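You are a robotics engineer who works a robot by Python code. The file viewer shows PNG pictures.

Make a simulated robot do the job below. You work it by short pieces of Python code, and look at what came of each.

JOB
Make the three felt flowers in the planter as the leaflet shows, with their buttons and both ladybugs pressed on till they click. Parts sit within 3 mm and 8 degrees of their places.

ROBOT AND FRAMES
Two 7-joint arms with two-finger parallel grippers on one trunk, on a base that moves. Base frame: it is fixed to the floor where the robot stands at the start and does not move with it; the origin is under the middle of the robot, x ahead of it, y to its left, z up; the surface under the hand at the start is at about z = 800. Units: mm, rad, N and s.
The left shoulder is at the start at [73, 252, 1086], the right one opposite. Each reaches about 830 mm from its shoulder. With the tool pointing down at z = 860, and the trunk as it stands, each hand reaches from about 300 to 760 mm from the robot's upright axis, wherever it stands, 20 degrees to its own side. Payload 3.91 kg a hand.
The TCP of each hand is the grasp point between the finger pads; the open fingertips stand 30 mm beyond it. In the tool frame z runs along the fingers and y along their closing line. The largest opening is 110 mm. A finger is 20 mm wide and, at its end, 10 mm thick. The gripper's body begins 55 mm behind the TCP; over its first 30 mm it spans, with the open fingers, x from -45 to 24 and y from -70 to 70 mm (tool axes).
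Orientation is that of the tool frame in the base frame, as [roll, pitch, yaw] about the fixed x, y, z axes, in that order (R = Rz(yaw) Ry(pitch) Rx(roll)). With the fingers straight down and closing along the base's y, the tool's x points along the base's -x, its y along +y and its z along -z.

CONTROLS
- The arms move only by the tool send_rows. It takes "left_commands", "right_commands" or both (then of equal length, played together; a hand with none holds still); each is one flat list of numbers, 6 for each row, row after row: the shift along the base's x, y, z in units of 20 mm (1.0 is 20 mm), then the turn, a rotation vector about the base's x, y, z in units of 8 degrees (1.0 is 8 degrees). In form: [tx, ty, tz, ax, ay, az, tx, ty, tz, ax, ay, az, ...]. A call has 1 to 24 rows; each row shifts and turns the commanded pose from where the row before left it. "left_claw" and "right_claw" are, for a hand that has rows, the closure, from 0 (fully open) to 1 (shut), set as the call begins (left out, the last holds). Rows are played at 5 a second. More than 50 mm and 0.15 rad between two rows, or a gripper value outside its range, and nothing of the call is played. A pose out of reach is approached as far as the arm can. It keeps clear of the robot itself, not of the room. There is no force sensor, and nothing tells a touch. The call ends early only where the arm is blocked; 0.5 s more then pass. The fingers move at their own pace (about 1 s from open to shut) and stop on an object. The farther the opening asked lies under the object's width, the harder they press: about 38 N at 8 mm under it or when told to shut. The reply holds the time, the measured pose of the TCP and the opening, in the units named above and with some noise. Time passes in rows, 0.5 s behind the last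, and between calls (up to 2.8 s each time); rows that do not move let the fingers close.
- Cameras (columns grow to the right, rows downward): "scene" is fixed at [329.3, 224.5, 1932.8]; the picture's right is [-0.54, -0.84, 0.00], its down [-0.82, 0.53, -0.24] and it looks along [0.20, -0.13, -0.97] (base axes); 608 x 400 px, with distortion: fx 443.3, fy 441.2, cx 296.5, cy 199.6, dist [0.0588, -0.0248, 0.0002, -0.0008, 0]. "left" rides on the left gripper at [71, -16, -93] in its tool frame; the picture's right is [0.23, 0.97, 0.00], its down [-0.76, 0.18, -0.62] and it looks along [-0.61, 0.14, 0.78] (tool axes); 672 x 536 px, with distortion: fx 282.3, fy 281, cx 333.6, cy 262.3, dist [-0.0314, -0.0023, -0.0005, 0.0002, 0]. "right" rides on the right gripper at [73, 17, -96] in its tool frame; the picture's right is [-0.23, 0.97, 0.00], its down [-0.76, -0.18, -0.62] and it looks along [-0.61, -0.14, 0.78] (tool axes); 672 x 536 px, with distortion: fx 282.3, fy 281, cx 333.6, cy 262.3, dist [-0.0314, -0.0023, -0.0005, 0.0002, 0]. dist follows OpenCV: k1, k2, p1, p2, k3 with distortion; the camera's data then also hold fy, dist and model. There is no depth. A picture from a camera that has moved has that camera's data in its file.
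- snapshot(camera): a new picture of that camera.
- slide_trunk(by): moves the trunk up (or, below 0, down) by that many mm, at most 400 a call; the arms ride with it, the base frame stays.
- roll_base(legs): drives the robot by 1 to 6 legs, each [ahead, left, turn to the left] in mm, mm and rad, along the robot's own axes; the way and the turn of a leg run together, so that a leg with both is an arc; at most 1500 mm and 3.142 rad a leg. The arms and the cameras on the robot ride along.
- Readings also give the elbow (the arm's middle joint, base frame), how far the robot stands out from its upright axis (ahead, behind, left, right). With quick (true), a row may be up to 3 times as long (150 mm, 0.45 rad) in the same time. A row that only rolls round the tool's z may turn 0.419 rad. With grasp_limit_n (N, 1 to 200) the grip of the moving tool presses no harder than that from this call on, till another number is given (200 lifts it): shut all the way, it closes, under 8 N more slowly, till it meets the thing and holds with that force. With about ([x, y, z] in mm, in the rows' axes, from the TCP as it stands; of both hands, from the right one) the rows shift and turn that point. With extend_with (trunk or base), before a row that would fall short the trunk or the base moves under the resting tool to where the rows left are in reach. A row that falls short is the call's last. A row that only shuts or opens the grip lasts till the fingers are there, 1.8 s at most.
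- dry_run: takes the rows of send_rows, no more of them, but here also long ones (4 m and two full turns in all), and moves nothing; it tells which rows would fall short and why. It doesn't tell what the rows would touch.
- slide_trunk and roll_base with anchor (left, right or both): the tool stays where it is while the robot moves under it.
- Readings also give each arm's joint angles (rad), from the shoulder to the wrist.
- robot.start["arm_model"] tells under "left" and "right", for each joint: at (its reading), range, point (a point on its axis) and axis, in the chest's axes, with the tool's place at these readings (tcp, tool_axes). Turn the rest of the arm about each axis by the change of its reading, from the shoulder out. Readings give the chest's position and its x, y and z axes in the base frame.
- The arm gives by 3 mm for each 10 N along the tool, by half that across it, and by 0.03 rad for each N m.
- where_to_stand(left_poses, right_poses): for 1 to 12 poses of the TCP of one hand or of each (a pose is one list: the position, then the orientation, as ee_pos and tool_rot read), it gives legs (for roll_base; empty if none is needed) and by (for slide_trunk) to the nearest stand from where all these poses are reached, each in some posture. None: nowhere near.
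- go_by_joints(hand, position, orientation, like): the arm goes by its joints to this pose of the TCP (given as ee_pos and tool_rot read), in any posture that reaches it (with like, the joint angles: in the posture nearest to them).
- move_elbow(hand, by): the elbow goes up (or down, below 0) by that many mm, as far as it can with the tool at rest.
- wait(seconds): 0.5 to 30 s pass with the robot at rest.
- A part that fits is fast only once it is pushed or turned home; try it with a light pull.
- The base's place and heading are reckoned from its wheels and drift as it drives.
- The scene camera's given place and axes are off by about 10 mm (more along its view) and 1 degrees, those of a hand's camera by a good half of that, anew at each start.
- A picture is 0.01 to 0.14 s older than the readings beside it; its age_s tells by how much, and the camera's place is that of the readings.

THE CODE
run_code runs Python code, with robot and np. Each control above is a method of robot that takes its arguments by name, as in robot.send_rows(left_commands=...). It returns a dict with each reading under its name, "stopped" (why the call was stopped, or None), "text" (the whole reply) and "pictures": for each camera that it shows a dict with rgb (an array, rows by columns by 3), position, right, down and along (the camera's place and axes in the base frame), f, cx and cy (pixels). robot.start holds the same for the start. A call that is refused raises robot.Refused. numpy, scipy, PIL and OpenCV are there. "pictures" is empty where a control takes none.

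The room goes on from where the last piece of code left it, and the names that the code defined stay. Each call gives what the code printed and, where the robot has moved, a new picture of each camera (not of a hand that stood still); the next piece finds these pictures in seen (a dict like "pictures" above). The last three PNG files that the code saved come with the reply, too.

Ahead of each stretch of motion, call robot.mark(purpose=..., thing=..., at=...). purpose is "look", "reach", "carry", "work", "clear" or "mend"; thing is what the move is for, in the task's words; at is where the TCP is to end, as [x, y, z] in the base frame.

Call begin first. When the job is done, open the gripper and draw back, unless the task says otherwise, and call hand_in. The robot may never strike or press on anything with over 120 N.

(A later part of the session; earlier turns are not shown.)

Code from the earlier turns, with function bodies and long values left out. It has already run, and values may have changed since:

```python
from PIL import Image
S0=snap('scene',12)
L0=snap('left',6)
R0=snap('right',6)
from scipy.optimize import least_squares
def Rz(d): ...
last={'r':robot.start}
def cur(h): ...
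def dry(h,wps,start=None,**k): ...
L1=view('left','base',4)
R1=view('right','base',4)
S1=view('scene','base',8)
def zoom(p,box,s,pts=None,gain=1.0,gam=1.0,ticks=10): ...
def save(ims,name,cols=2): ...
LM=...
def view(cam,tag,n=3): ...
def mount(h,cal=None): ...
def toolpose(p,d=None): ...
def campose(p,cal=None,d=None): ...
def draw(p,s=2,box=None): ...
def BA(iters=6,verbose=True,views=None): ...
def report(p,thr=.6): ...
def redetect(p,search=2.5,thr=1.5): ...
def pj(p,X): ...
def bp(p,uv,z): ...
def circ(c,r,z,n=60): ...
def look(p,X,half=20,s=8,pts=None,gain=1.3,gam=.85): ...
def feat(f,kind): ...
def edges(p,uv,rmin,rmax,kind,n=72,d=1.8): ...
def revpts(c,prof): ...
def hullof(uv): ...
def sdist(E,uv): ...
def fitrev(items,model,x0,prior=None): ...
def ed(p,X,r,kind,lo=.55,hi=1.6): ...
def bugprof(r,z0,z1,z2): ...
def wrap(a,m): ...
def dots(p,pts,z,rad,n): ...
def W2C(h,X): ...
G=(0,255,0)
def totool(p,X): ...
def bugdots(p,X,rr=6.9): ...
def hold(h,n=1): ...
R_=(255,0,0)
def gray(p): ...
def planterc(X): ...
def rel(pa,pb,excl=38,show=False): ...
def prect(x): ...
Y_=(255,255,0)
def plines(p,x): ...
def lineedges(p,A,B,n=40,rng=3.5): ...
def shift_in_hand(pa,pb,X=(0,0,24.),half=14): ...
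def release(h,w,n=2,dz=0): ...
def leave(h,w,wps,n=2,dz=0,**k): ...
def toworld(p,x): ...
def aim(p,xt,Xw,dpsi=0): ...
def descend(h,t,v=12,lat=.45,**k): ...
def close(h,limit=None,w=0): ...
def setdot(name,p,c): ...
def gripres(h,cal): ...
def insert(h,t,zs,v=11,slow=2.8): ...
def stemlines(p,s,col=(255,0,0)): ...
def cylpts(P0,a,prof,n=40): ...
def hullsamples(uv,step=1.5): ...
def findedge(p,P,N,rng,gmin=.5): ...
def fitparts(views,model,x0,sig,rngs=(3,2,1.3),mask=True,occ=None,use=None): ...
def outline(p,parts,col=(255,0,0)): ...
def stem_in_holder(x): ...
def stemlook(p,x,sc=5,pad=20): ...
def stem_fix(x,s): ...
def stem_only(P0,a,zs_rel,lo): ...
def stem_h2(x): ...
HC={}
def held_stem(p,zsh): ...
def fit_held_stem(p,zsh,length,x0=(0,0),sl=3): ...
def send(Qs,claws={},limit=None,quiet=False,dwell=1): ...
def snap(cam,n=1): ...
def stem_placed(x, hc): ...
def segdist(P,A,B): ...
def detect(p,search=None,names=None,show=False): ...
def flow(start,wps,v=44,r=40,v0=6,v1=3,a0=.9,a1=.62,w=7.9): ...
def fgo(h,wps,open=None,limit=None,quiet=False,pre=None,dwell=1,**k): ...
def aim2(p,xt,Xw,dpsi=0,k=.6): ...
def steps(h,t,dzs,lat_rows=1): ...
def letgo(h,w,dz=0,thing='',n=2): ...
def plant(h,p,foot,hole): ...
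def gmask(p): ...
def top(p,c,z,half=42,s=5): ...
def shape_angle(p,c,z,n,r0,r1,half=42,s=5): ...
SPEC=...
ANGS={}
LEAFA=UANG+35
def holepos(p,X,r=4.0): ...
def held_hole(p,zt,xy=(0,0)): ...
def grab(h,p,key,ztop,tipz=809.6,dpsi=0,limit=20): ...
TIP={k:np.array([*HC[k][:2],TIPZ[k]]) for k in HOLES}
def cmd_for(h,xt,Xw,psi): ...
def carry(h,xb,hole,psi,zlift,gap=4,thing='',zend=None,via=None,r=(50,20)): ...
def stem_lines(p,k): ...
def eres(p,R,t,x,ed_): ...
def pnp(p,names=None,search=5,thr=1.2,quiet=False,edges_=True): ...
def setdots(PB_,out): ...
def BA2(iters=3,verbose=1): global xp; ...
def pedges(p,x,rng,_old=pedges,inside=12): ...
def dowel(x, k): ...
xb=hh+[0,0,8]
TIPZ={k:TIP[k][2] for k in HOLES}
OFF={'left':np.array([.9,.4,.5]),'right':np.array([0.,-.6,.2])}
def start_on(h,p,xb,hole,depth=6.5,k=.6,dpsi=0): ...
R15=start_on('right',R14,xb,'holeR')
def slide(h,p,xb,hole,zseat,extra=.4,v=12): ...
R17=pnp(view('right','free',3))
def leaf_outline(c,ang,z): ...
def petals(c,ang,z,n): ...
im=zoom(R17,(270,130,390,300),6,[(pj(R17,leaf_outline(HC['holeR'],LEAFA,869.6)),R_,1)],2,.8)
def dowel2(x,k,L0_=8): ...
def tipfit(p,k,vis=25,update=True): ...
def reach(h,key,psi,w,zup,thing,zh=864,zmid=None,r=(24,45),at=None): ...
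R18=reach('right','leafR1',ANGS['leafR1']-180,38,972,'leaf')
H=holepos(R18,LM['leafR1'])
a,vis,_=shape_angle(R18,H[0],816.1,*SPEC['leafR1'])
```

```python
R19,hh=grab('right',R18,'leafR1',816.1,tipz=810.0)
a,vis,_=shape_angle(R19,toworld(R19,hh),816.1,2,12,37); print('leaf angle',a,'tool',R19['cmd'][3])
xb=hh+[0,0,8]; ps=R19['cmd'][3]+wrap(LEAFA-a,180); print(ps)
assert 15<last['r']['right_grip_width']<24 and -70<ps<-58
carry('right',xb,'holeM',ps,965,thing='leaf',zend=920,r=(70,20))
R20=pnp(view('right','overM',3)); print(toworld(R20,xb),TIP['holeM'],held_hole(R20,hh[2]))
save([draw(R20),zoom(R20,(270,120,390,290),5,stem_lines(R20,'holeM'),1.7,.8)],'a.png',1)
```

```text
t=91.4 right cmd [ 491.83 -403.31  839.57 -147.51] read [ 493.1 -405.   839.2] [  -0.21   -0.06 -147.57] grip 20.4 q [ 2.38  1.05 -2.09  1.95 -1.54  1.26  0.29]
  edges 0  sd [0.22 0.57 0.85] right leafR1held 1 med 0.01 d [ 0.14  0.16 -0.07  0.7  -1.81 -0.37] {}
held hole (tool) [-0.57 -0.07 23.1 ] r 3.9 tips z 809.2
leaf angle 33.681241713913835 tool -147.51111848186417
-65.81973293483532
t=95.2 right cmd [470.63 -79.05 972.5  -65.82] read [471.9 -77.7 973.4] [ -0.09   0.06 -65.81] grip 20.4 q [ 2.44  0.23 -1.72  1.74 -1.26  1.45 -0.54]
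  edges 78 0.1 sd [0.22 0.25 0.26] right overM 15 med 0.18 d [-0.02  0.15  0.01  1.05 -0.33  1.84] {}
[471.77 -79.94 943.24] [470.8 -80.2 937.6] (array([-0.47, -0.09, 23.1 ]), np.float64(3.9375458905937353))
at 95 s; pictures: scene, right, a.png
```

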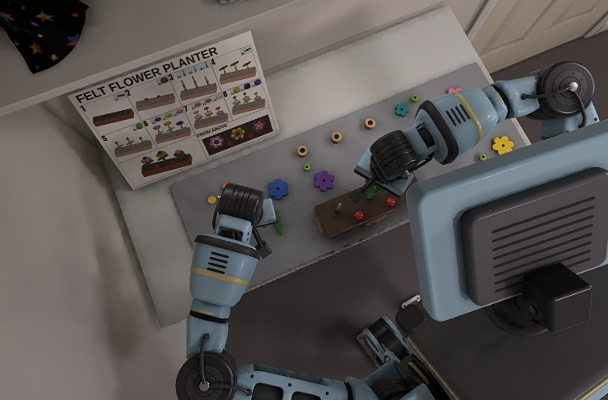

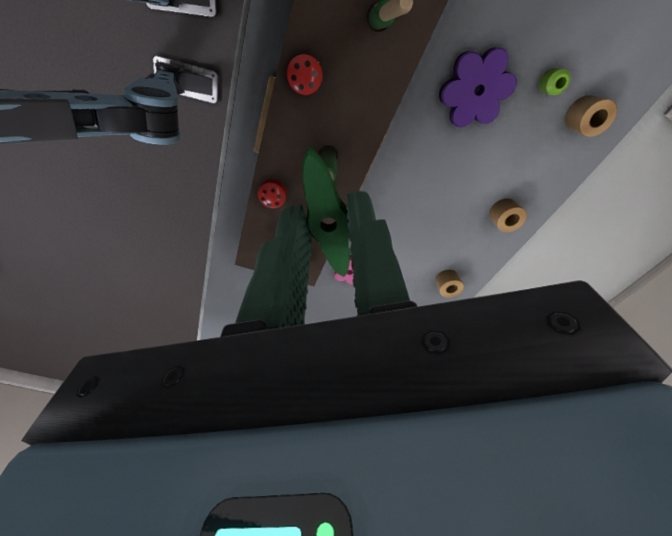

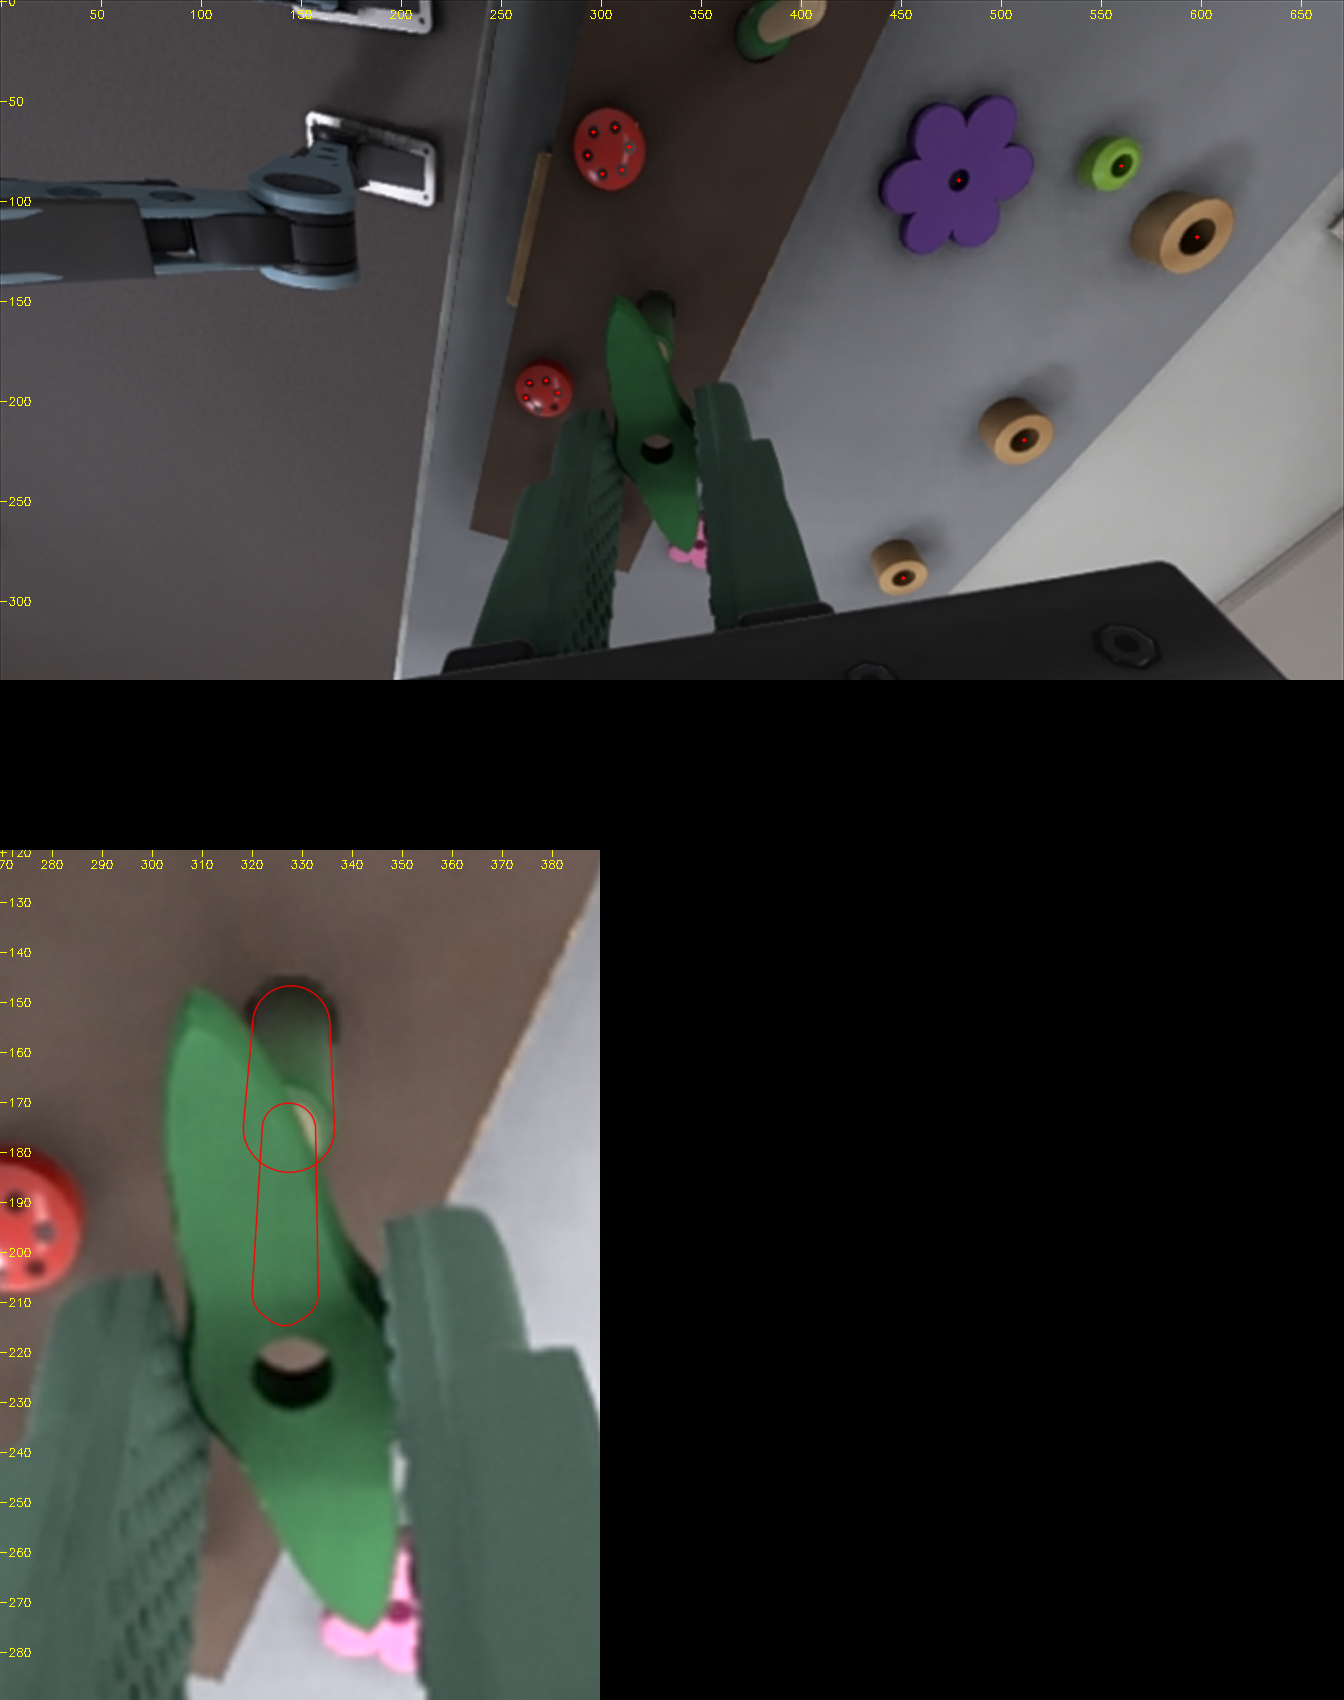

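```python
def thread(h,p,xb,hole,zseat,w,thing,dpsi=0,k=.6):
    q=start_on(h,p,xb,hole,dpsi=dpsi,k=k); dep=TIP[hole][2]-toworld(q,xb)[2]
    sh=shift_in_hand(p,q,xb-[0,0,8],16); print('shift in hand px',sh)
    if dep<4.6: print('NOT ON'); save([zoom(p,(270,150,390,290),6,None,2,.8),zoom(q,(270,150,390,290),6,None,2,.8)],'a.png'); return q,False
    q=slide(h,q,xb,hole,zseat)
    if abs(toworld(q,xb)[2]-zseat)>1.6: print('NOT SEATED'); return q,False
    letgo(h,w,0,thing); return pnp(view(h,'free',3)),True
R21,ok=thread('right',R20,xb,'holeM',889.6,38,'leaf',dpsi=.9)
if ok:
    ol=tipfit(R21,'holeM')
    save([zoom(R21,(270,130,390,300),6,[(pj(R21,leaf_outline(HC['holeM'],LEAFA,897.6)),R_,1)]+ol,2,.8)],'a.png')
```

```text
t=96.4 right cmd [470.08 -79.21 960.36 -64.92] read [471.5 -81.9 959.9] [ -0.15   0.17 -64.78] grip 20.4 q [ 2.41  0.24 -1.74  1.75 -1.29  1.43 -0.55]
  edges 74 0.2 sd [0.18 0.29 0.24] right on 13 med 0.19 d [ 0.02  0.21  0.13  1.04 -0.68  1.26] {}
underside [471.18 -80.43 930.52] tip [470.8 -80.2 937.6] depth 7.08
shift in hand px [-0.09  1.79]
t=97.9 right cmd [469.67 -78.98 919.04 -64.92] read [469.7 -77.6 920.8] [ -0.15   0.17 -64.78] grip 20.4 q [ 2.38  0.23 -1.8   1.77 -1.33  1.36 -0.52]
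  edges 75 0.1 sd [0.13 0.19 0.21] right seat 10 med 0.14 d [-0.02  0.25  0.09 -0.08 -0.88  1.84] {}
underside [469.64 -80.41 889.78] seat 889.6
  edges 61 0.1 sd [0.13 0.14 0.2 ] right free 10 med 0.16 d [-0.06  0.24  0.1  -0.59 -0.62  1.36] {}
tip holeM [470.73 -79.97] vs hole [ 0.54 -0.11] med 0.3 94
at 99 s; pictures: scene, right, a.png
```

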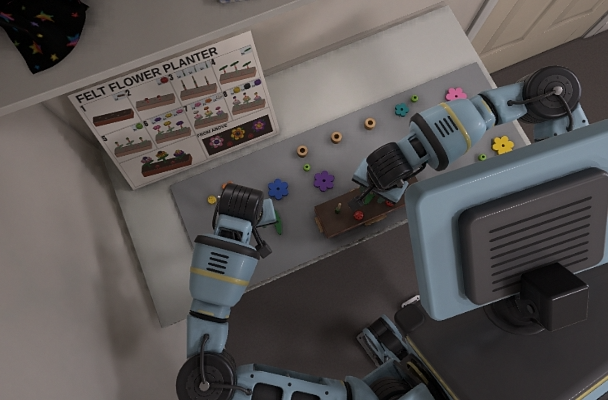

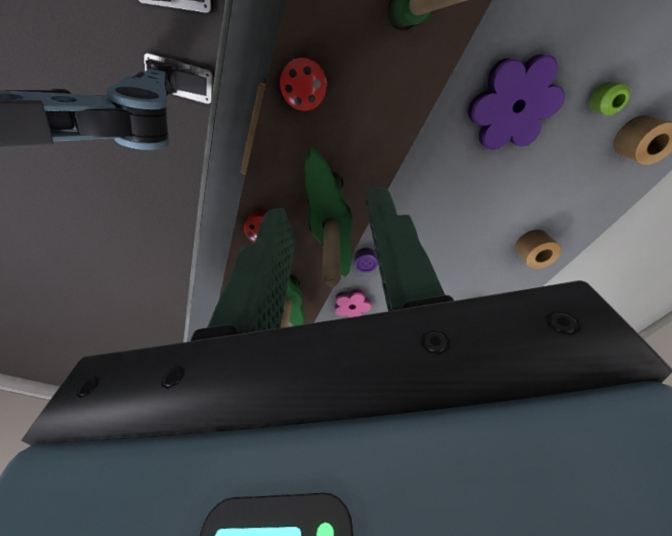

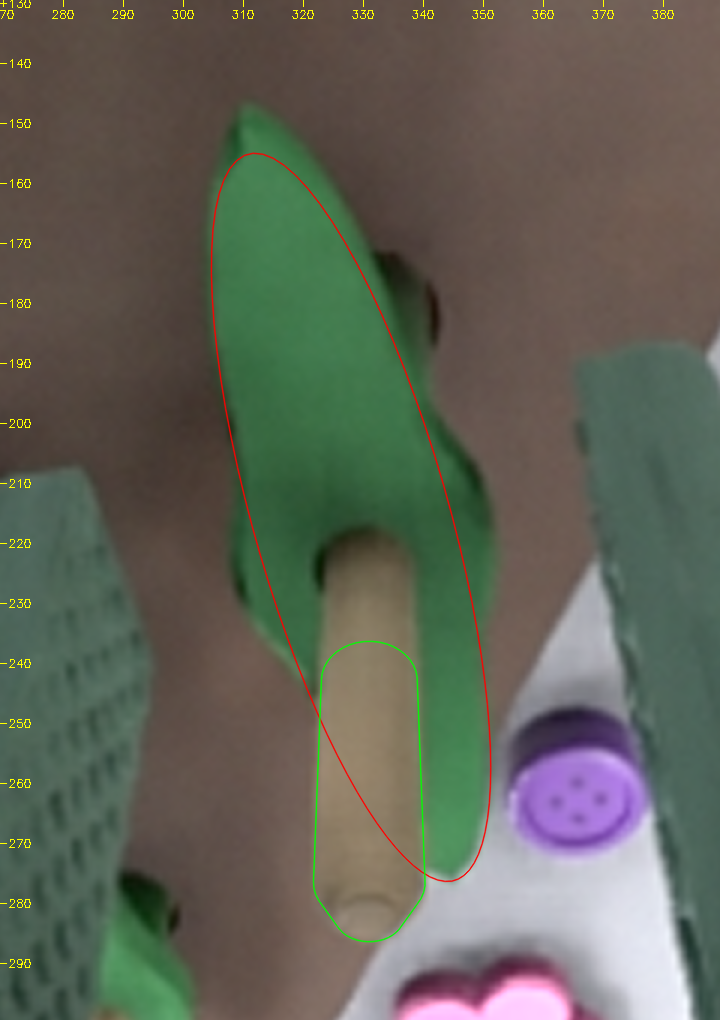

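```python
R22=reach('right','beadR2',-10,36,1000,'bead',zh=872,zmid=945)
c=cur('left'); P_=LM['leafL'][:2]-OFF['left'][:2]; ps=-20.2
robot.mark(purpose='reach',thing='leaf',at=[float(P_[0]),float(P_[1]),840.])
fgo('left',[[P_[0],P_[1],900,ps],[P_[0],P_[1],864,ps]],r=30)
L29=pnp(view('left','leafL',3))
H=holepos(L29,LM['leafL']); a,vis,_=shape_angle(L29,H[0],816.1,*SPEC['leafL']); print(H,a,toworld(L29,[0,0,30]))
print(dry('left',[[550,146,840,-20],[550,146,960,-20],[484,6.5,982,LEAFA],[484,6.5,905,LEAFA]]))
```

```text
t=102.0 right cmd [ 401.34 -402.64  872.    -10.  ] read [ 400.8 -402.2  871.9] [ -0.26   0.17 -10.12] grip 36.4 q [ 2.29  1.3  -1.85  2.31 -1.6   1.47 -1.96]
  edges 0  sd [0.18 0.24 0.3 ] right beadR2 3 med 0.14 d [-0.15  0.2  -0.12 -1.05 -0.53  1.07] {}
t=103.8 left cmd [549.08 145.82 864.   -20.2 ] read [548.9 147.9 864.8] [ -0.15   0.11 -20.09] grip 39.4 q [ 2.14  0.78 -1.71  1.75  1.58 -1.45  0.63]
  edges 14 0.09 sd [0.12 0.18 0.13] left leafL 4 med 0.07 d [-0.13  0.1   0.06  0.02  1.02  0.33] {}
(array([550.03, 146.22, 816.1 ]), np.float64(3.8306900153635066), np.float64(0.018781131234675286)) -19.58693999210706 [549.06 146.77 834.33]
every row is in reach
at 104 s; pictures: scene, right, left
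```

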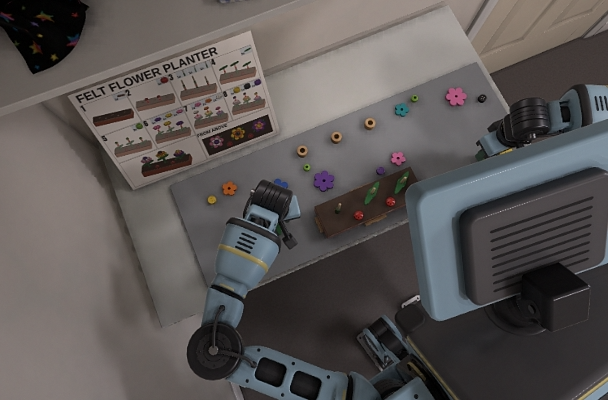

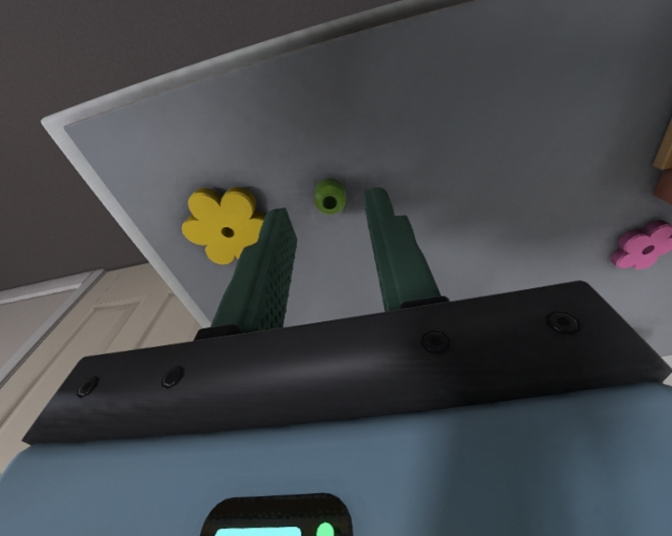

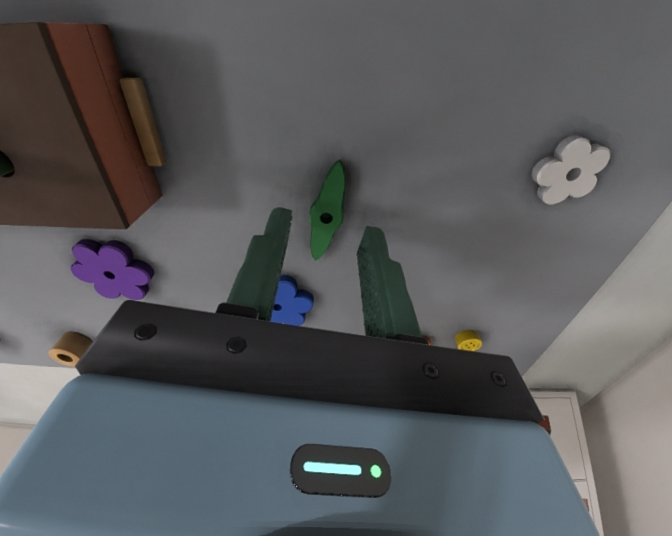

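```python
L30,hh=grab('left',L29,'leafL',816.1,tipz=810.0)
a,vis,_=shape_angle(L30,toworld(L30,hh),816.1,2,12,37); print('leaf angle',a,'tool',L30['cmd'][3])
xb=hh+[0,0,8]; ps=L30['cmd'][3]+wrap(LEAFA-a,180); print(ps)
assert 15<last['r']['left_grip_width']<24 and -70<ps<-58
carry('left',xb,'holeL',ps,975,thing='leaf',zend=906,r=(70,20))
L31=pnp(view('left','overL',3)); print(toworld(L31,xb),TIP['holeL'],held_hole(L31,hh[2]))
save([draw(L31),zoom(L31,(270,120,390,290),5,stem_lines(L31,'holeL')+[(pj(L31,leaf_outline(toworld(L31,hh),LEAFA,toworld(L31,hh)[2])),G,1)],1.7,.8)],'a.png',1)
```

```text
t=106.4 left cmd [549.71 145.51 839.6  -20.2 ] read [551.5 146.2 840.5] [ -0.15   0.11 -20.09] grip 20.5 q [ 2.1   0.76 -1.72  1.74  1.54 -1.41  0.63]
  edges 8 0.1 sd [0.1  0.33 0.12] left leafLheld 2 med 0.02 d [-0.11  0.15  0.09  0.23  0.2  -0.15] {}
held hole (tool) [-0.09 -0.09 23.36] r 3.93 tips z 809.46
leaf angle -19.240468165293642 tool -20.2
-65.58690457376368
t=109.3 left cmd [484.05   6.62 958.46 -65.59] read [484.7   7.8 959.7] [ -0.09   0.06 -65.52] grip 20.5 q [ 2.27  0.49 -1.57  1.88  1.73 -1.6   0.24]
  edges 26 0.1 sd [0.25 0.27 0.26] left overL 12 med 0.2 d [0.   0.18 0.09 0.52 0.62 0.96] {}
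[484.42   7.13 928.06] [484.9   6.9 923.6] (array([ 0.01, -0.12, 23.36]), np.float64(3.9321773722702362))
at 109 s; pictures: scene, left, a.png
```

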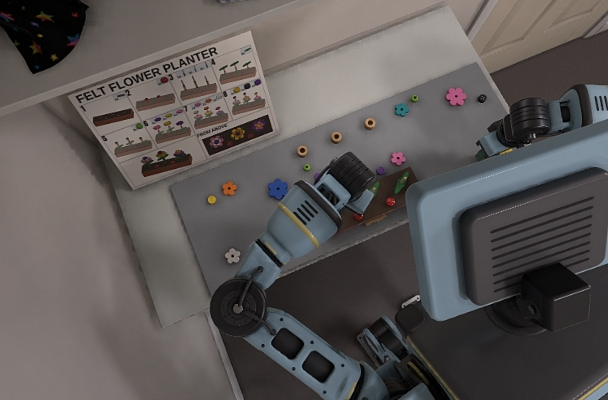

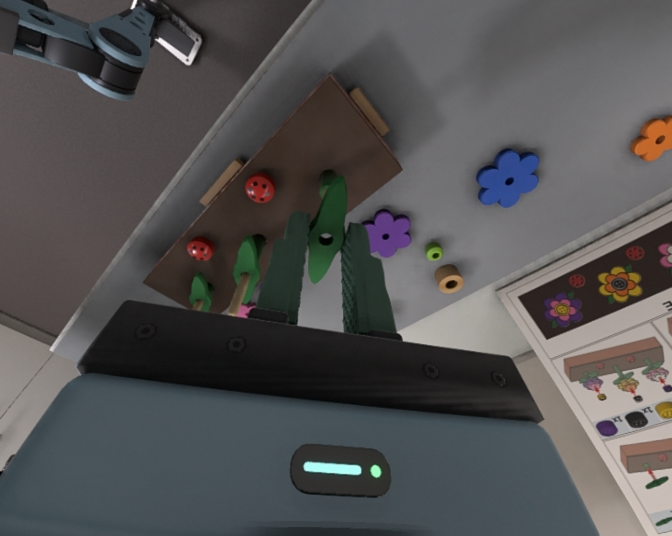

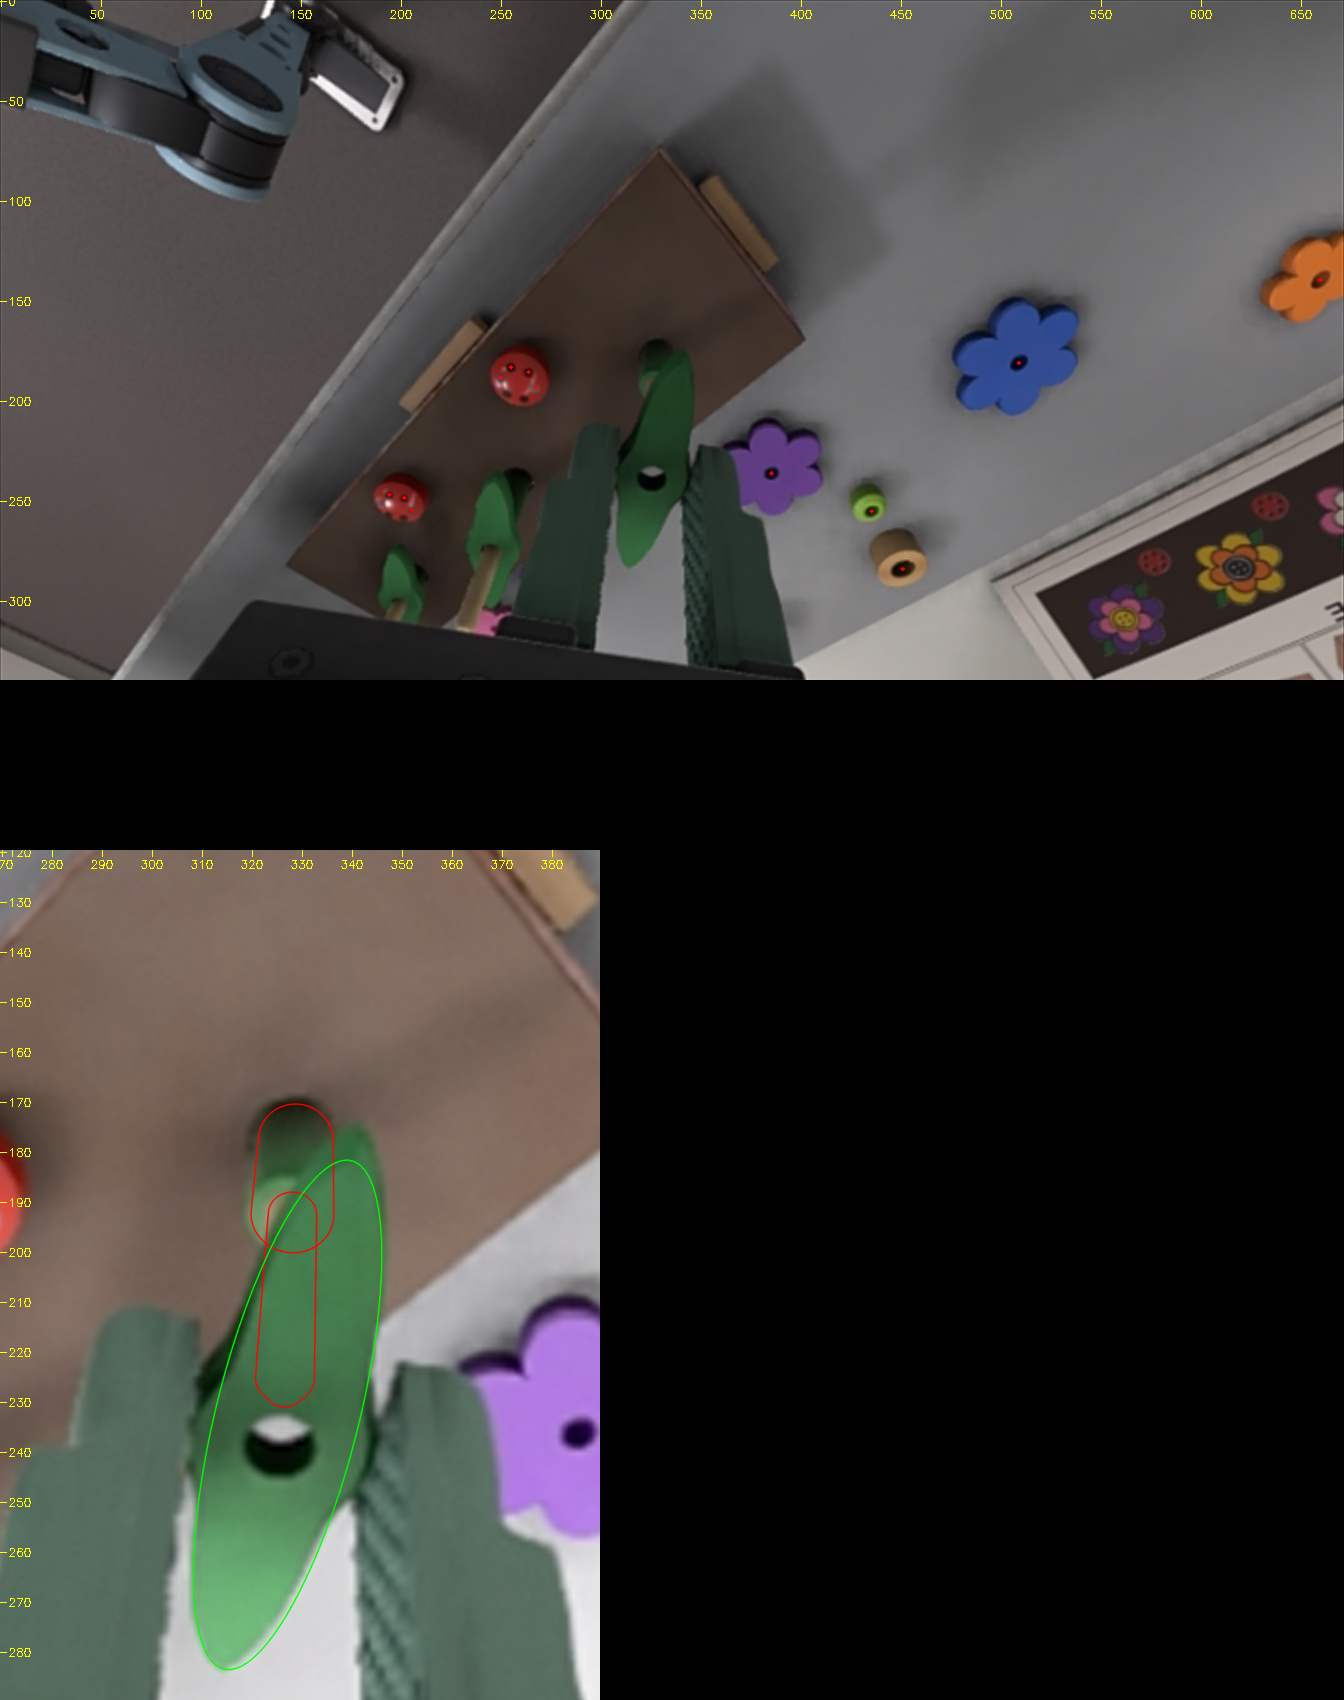

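```python
L32,ok=thread('left',L31,xb,'holeL',875.6,36,'leaf',dpsi=.5)
if ok:
    ol=tipfit(L32,'holeL')
    save([zoom(L32,(270,150,390,310),6,[(pj(L32,leaf_outline(HC['holeL'],LEAFA,883.6)),R_,1)]+ol,2,.8)],'a.png')
Image.fromarray(zoom(L31,(490,200,672,536),4,None,1.4,.9,0)).rotate(180).save('b.png')
```

```text
t=110.6 left cmd [484.38   6.48 947.5  -65.09] read [485.4   7.2 948.4] [ -0.09   0.11 -65.41] grip 20.5 q [ 2.25  0.49 -1.58  1.88  1.71 -1.58  0.24]
  edges 18 0.09 sd [0.22 0.3  0.24] left on 10 med 0.13 d [ 0.03  0.14 -0.34  0.72 -0.23  1.32] {'dotL0': [0.8, -0.4]}
underside [484.97   6.15 917.47] tip [484.9   6.9 923.6] depth 6.13
shift in hand px [-0.07  0.98]
t=112.1 left cmd [484.41   6.99 905.23 -65.09] read [485.    6.7 905.8] [ -0.09   0.06 -65.52] grip 20.5 q [ 2.17  0.5  -1.62  1.89  1.62 -1.53  0.25]
  edges 10 0.1 sd [0.19 0.27 0.22] left seat 9 med 0.16 d [-0.03  0.18 -0.35  0.99 -0.08  1.11] {}
underside [485.25   6.78 874.98] seat 875.6
  edges 15 0.1 sd [0.18 0.27 0.22] left free 8 med 0.15 d [-0.1   0.13  0.16  1.02  0.19 -0.13] {}
tip holeL [484.91   6.62] vs hole [-0.21 -0.45] med 0.19 89
at 113 s; pictures: scene, left, a.png, b.png
```

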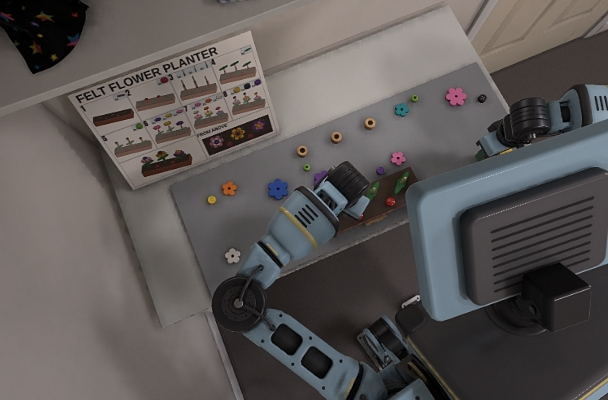

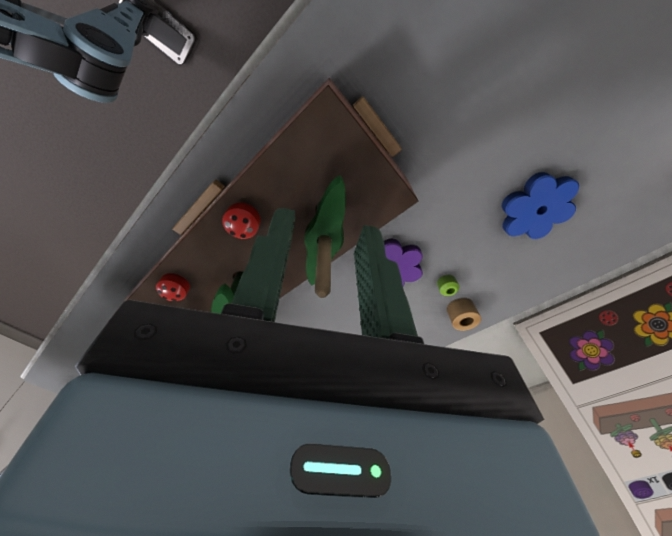

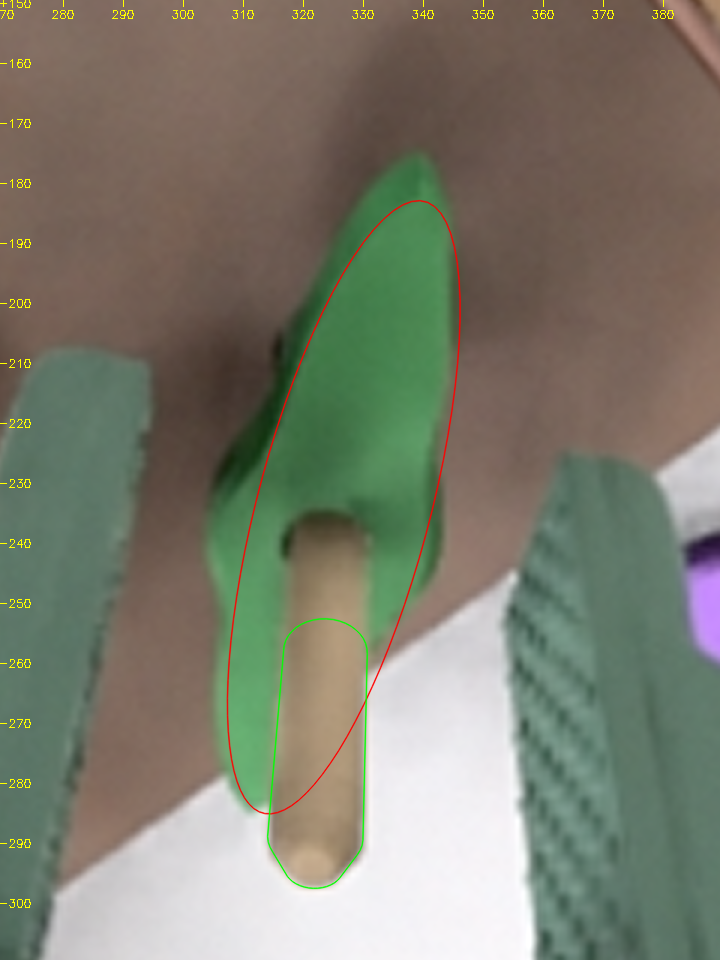

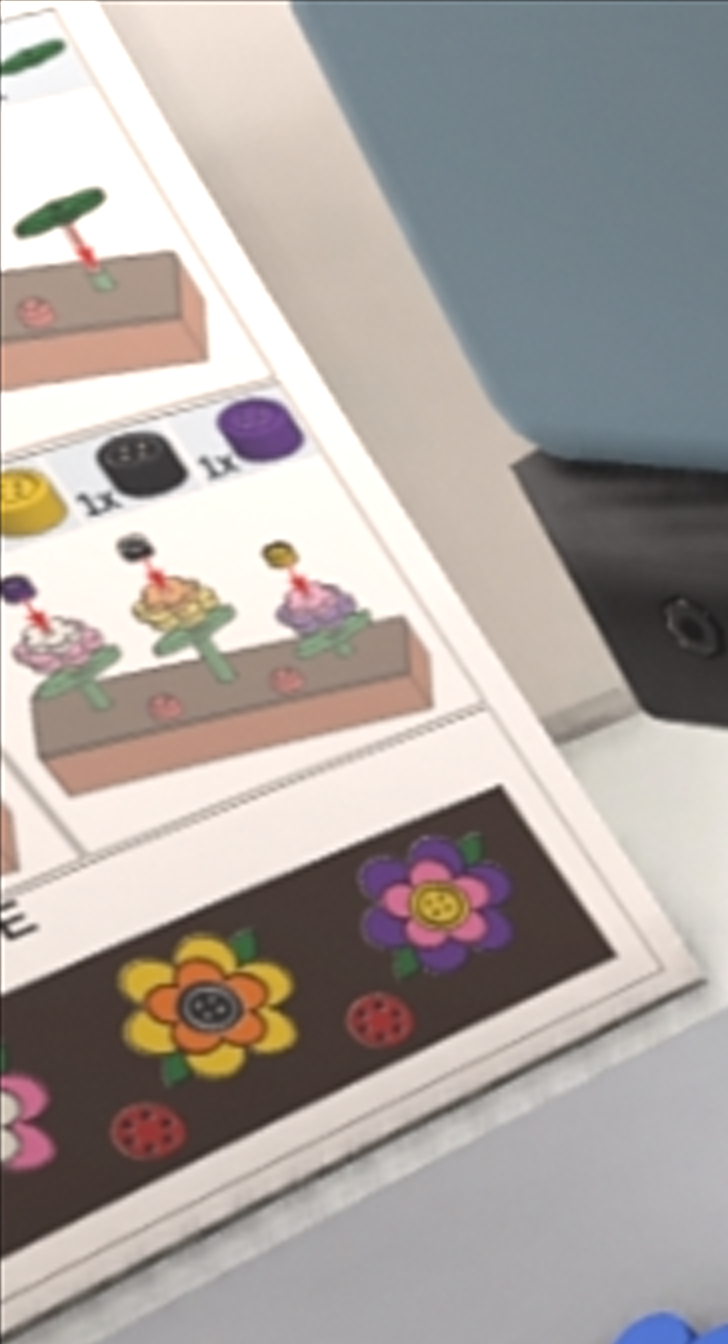

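```python
L33=reach('left','beadL',-8,34,985,'bead',zh=872,zmid=935,r=(22,40))
H=holepos(L33,LM['beadL']); print(H,toworld(L33,[0,0,30]))
save([draw(L33)],'a.png')
```

```text
t=116.2 left cmd [631.29   0.73 872.    -8.  ] read [631.5   1.  871.8] [-0.26  0.06 -8.28] grip 34.4 q [ 2.13  0.26 -1.69  1.19  1.63 -1.47  0.78]
  edges 0  sd [0.15 0.13 0.24] left beadL 5 med 0.12 d [-0.22  0.06 -0.26  0.8   0.16  0.72] {}
(array([632.37,   1.15, 823.97]), np.float64(3.871635927256532), np.float64(0.019333006119060768)) [632.06   0.77 842.72]
at 116 s; pictures: scene, left, a.png
```

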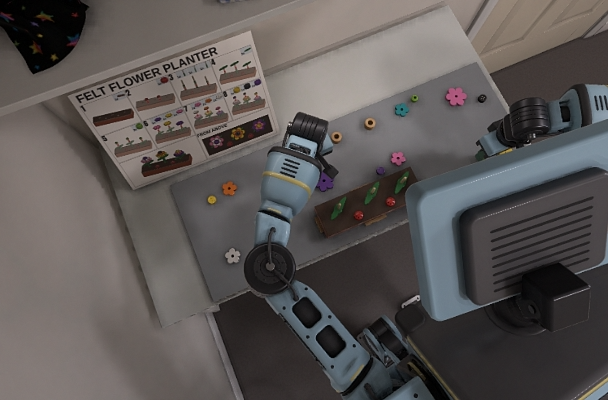

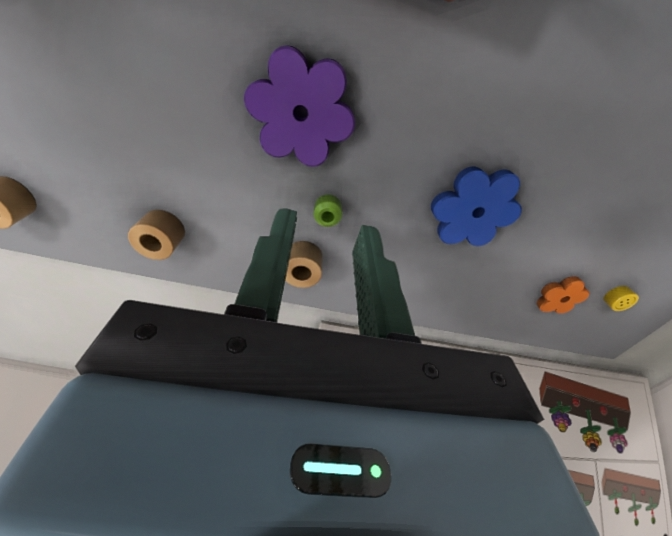

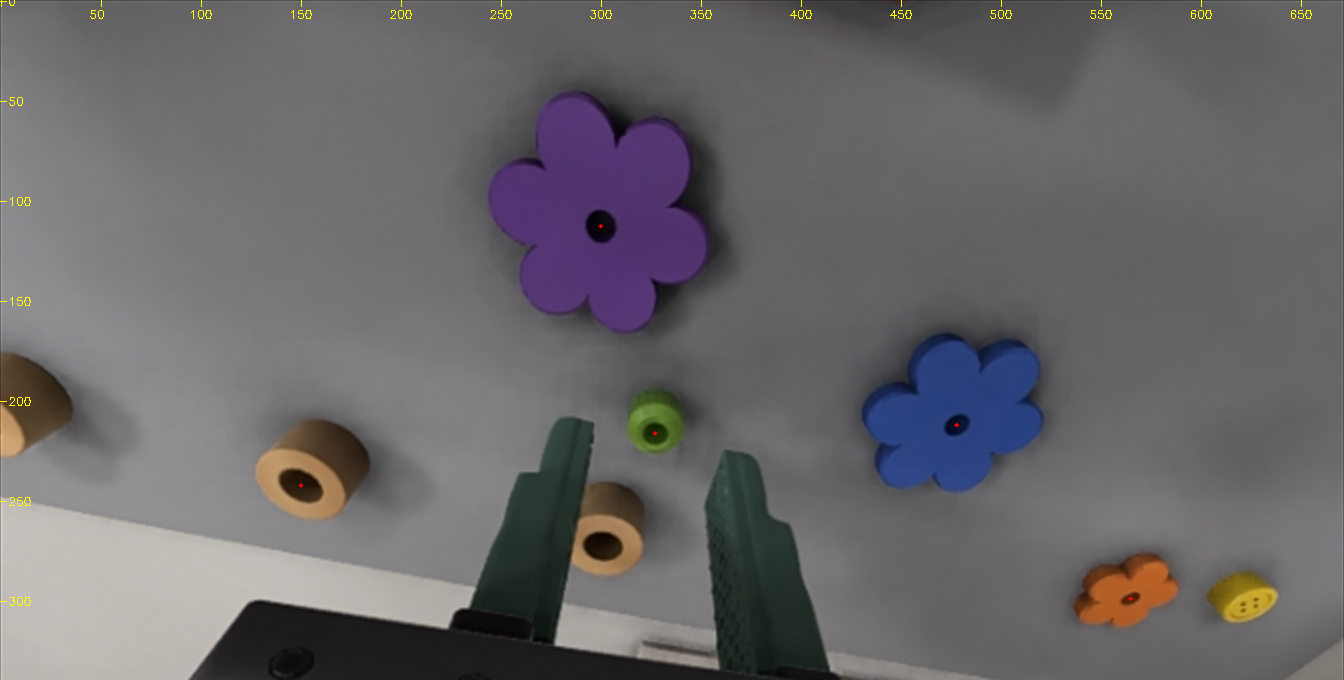

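```python
L34,hh=grab('left',L33,'beadL',824.0,tipz=811.2)
xb=hh+[0,0,16]
assert 13<last['r']['left_grip_width']<21
carry('left',xb,'holeL',-8,975,thing='bead',zend=917,r=(70,20))
L35=pnp(view('left','overL',3)); print(toworld(L35,xb),TIP['holeL'],held_hole(L35,hh[2]))
save([zoom(L34,(280,170,380,290),6,None,1.7,.8),zoom(L35,(280,160,380,280),6,stem_lines(L35,'holeL'),1.7,.8)],'a.png',2)
```

```text
t=118.7 left cmd [631.55   1.02 840.57  -8.  ] read [632.3   2.1 841.5] [-0.26  0.06 -8.28] grip 16.2 q [ 2.08  0.26 -1.7   1.18  1.6  -1.43  0.78]
  edges 0  sd [0.11 0.1  0.22] left beadLheld 4 med 0.13 d [-0.23  0.05 -0.25  0.87  0.43  0.41] {}
held hole (tool) [-1.03 -1.83 16.98] r 4.48 tips z 810.97
t=121.3 left cmd [483.25   8.17 960.08  -8.  ] read [483.9   9.5 960.2] [ 0.03  0.   -8.34] grip 16.2 q [ 2.31  0.5  -1.61  1.88  1.75 -1.57  1.23]
  edges 69 0.1 sd [0.15 0.14 0.14] left overL 16 med 0.12 d [ 0.02  0.03 -0.3   0.71  0.01  1.22] {}
[484.69   6.23 928.32] [484.91   6.62 923.6 ] (array([-0.06, -0.21, 16.98]), np.float64(3.899246754254847))
at 121 s; pictures: scene, left, a.png
```

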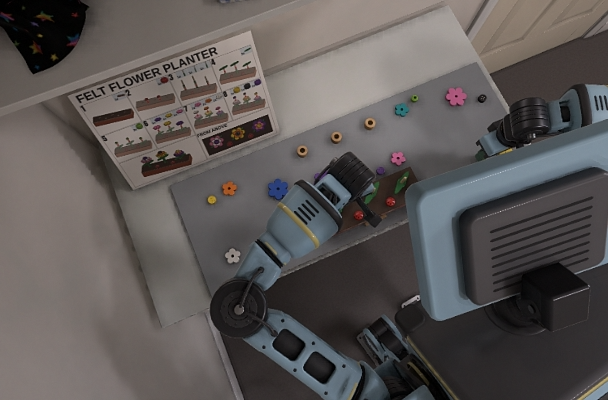

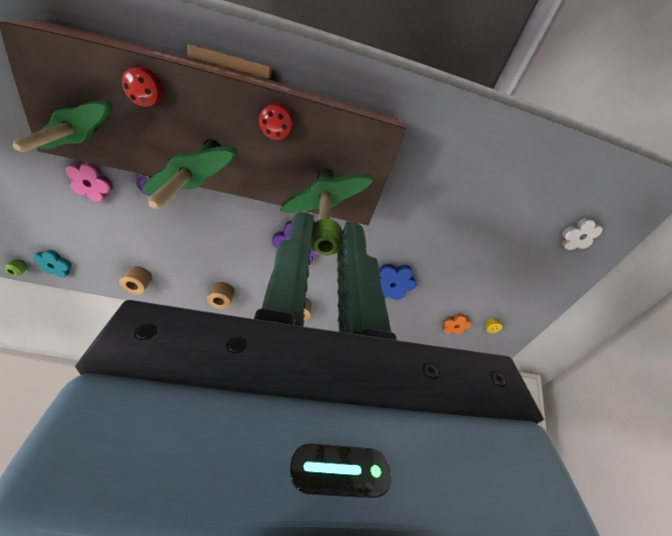

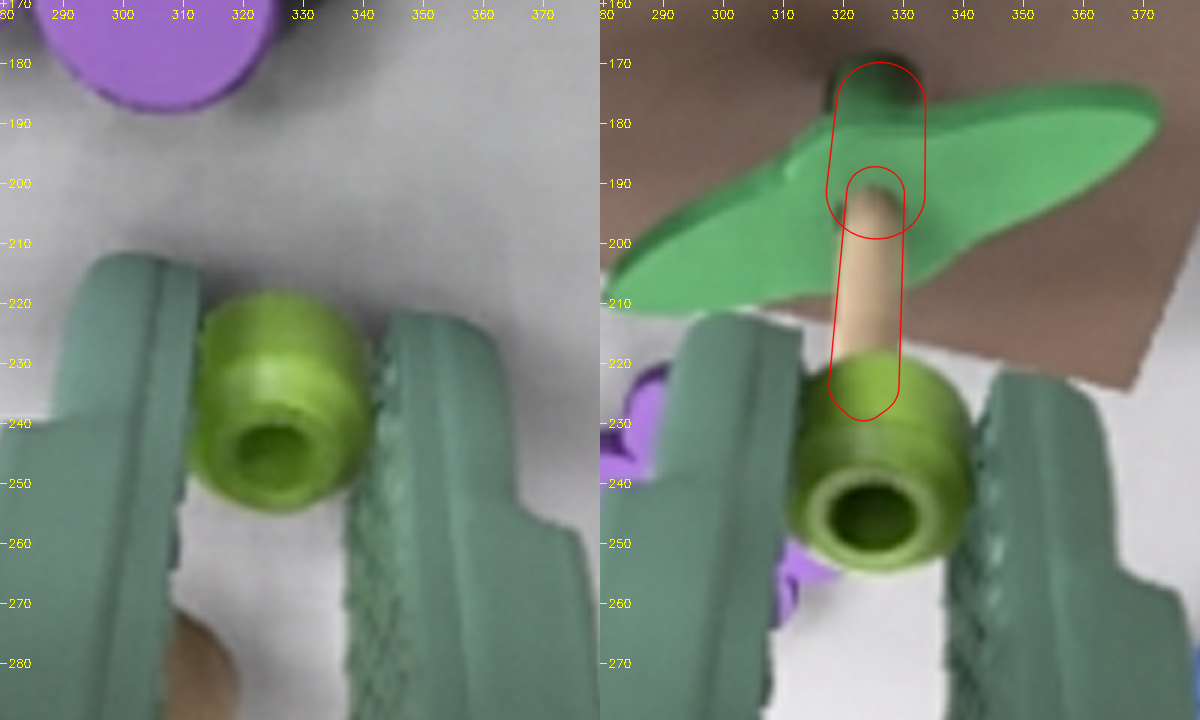

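```python
hh,_=held_hole(L35,hh[2]); xb=hh+[0,0,16]; print(toworld(L35,xb))
tipfit(L35,'holeM',30); tipfit(L35,'holeR',30)
L36,ok=thread('left',L35,xb,'holeL',883.6,34,'bead',k=.8)
if ok:
    ol=tipfit(L36,'holeL',18)
    save([zoom(L36,(260,180,400,310),6,[(pj(L36,leaf_outline(HC['holeL'],LEAFA,883.6)),R_,1),(pj(L36,circ(HC['holeL'],5.5,899.6)),R_,1)]+ol,2,.8)],'a.png')
```

```text
[483.97   7.97 928.32]
tip holeM [470.3  -80.17] vs hole [ 0.1  -0.32] med 0.1 82
tip holeR [ 455.89 -166.37] vs hole [0.53 0.24] med 0.3 96
t=122.6 left cmd [484.15   6.73 948.86  -8.  ] read [485.8   7.4 949.6] [ 0.03  0.   -8.34] grip 16.2 q [ 2.29  0.49 -1.62  1.88  1.73 -1.56  1.23]
  edges 61 0.1 sd [0.15 0.13 0.14] left on 13 med 0.12 d [-0.02  0.02 -0.29  1.22  0.73  1.32] {}
underside [485.39   7.23 917.2 ] tip [484.91   6.62 923.6 ] depth 6.4
shift in hand px [ 0.12 -0.03]
t=124.1 left cmd [483.92   6.49 914.86  -8.  ] read [485.4   6.8 915.9] [ 0.03 -0.11 -8.34] grip 16.2 q [ 2.25  0.49 -1.67  1.89  1.68 -1.5   1.25]
  edges 47 0.1 sd [0.12 0.11 0.12] left seat 12 med 0.13 d [-0.05 -0.02 -0.3   1.06 -0.09  1.23] {}
underside [485.02   6.15 883.11] seat 883.6
  edges 41 0.11 sd [0.11 0.11 0.12] left free 12 med 0.11 d [-0.06 -0.09 -0.32  0.91 -0.13 -0.03] {}
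tip holeL [484.85   6.83] vs hole [-0.27 -0.24] med 0.09 62
at 125 s; pictures: scene, left, a.png
```

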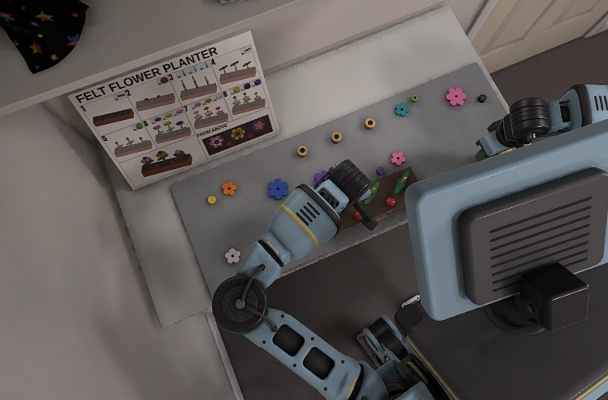

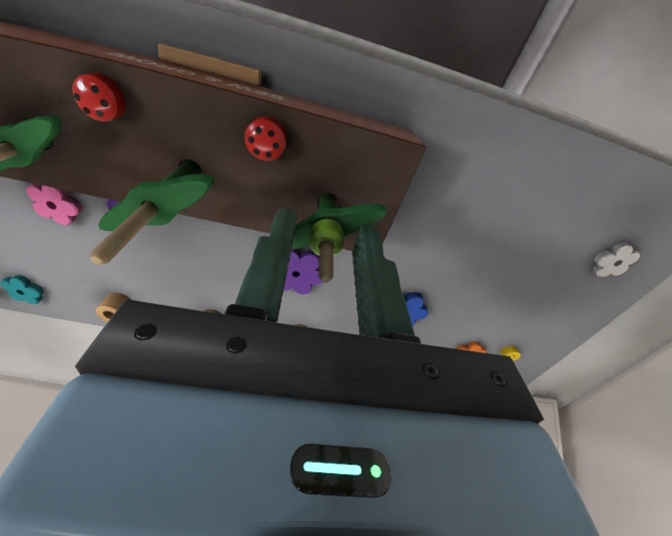

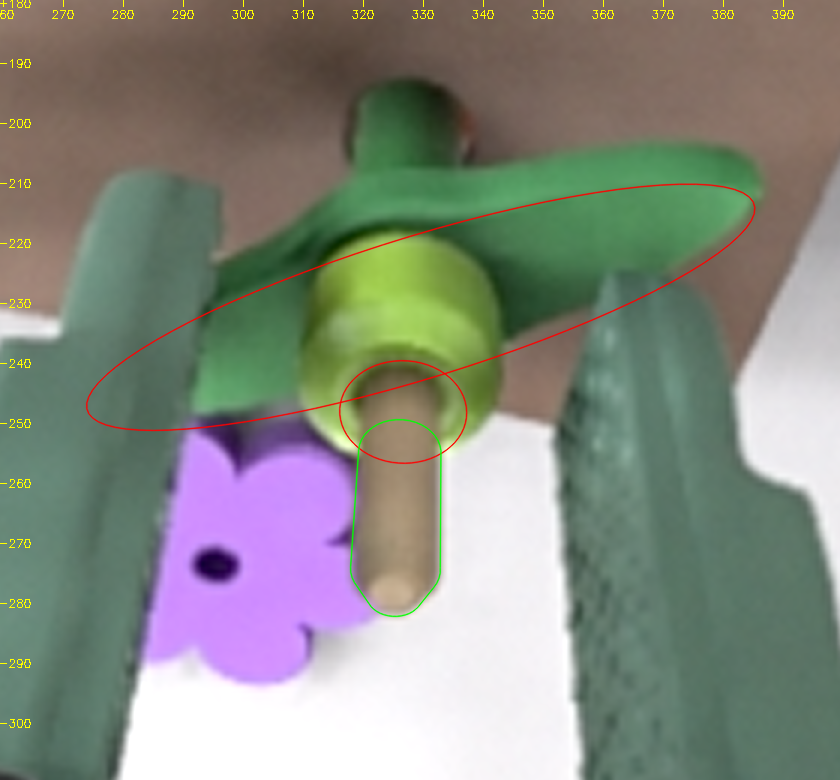

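```python
L37=reach('left','orange',-20.6,54,975,'orange small petals',zh=868,zmid=925,r=(22,45))
H=holepos(L37,LM['orange']); a,vis,_=shape_angle(L37,H[0],816.1,*SPEC['orange']); print(H,a,toworld(L37,[0,0,30]))
S4=view('scene','s4',6)
def boxlines(Rw,c,hs):
    V=np.array([[i,j,k] for i in (-1,1) for j in (-1,1) for k in (-1,1)])*hs@Rw.T+c
    return [V[[a,b]] for a in range(8) for b in range(a+1,8) if bin(a^b).count('1')==1]
def handlines(ps,ph):
    R,t=campose(ph); Rt,tt=toolpose(ph)
    L=[(pj(ps,e),G,1) for e in boxlines(R,t-R[:,2]*12,[15,15,12])]+[(pj(ps,t),R_)]
    L+=[(pj(ps,e),Y_,1) for e in boxlines(Rt,tt+Rt@[-10.5,0,-70],[34.5,70,15])]
    return L
ims=[]
for ps,ph in ((S0,L0),(S1,L1),(S1,R1),(S4,L37),(S0,R0)):
    R,t=campose(ph); ims.append(look(ps,t,38,7,handlines(ps,ph),2.2,.8))
save(ims,'a.png',3)
```

```text
t=128.3 left cmd [694.87 203.47 868.   -20.6 ] read [694.8 204.7 868.5] [ -0.03  -0.   -20.72] grip 54.0 q [ 2.11  0.49 -1.68  0.91  1.64 -1.49  0.06]
  edges 0  sd [0.28 0.22 0.33] left orange 2 med 0.11 d [-0.   -0.02 -0.26  0.76  0.28  0.23] {}
(array([696.  , 204.01, 816.29]), np.float64(3.8577287334998527), np.float64(0.07712725343935922)) 32.90276450883748 [695.64 203.75 838.23]
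at 128 s; pictures: scene, left, a.png
```

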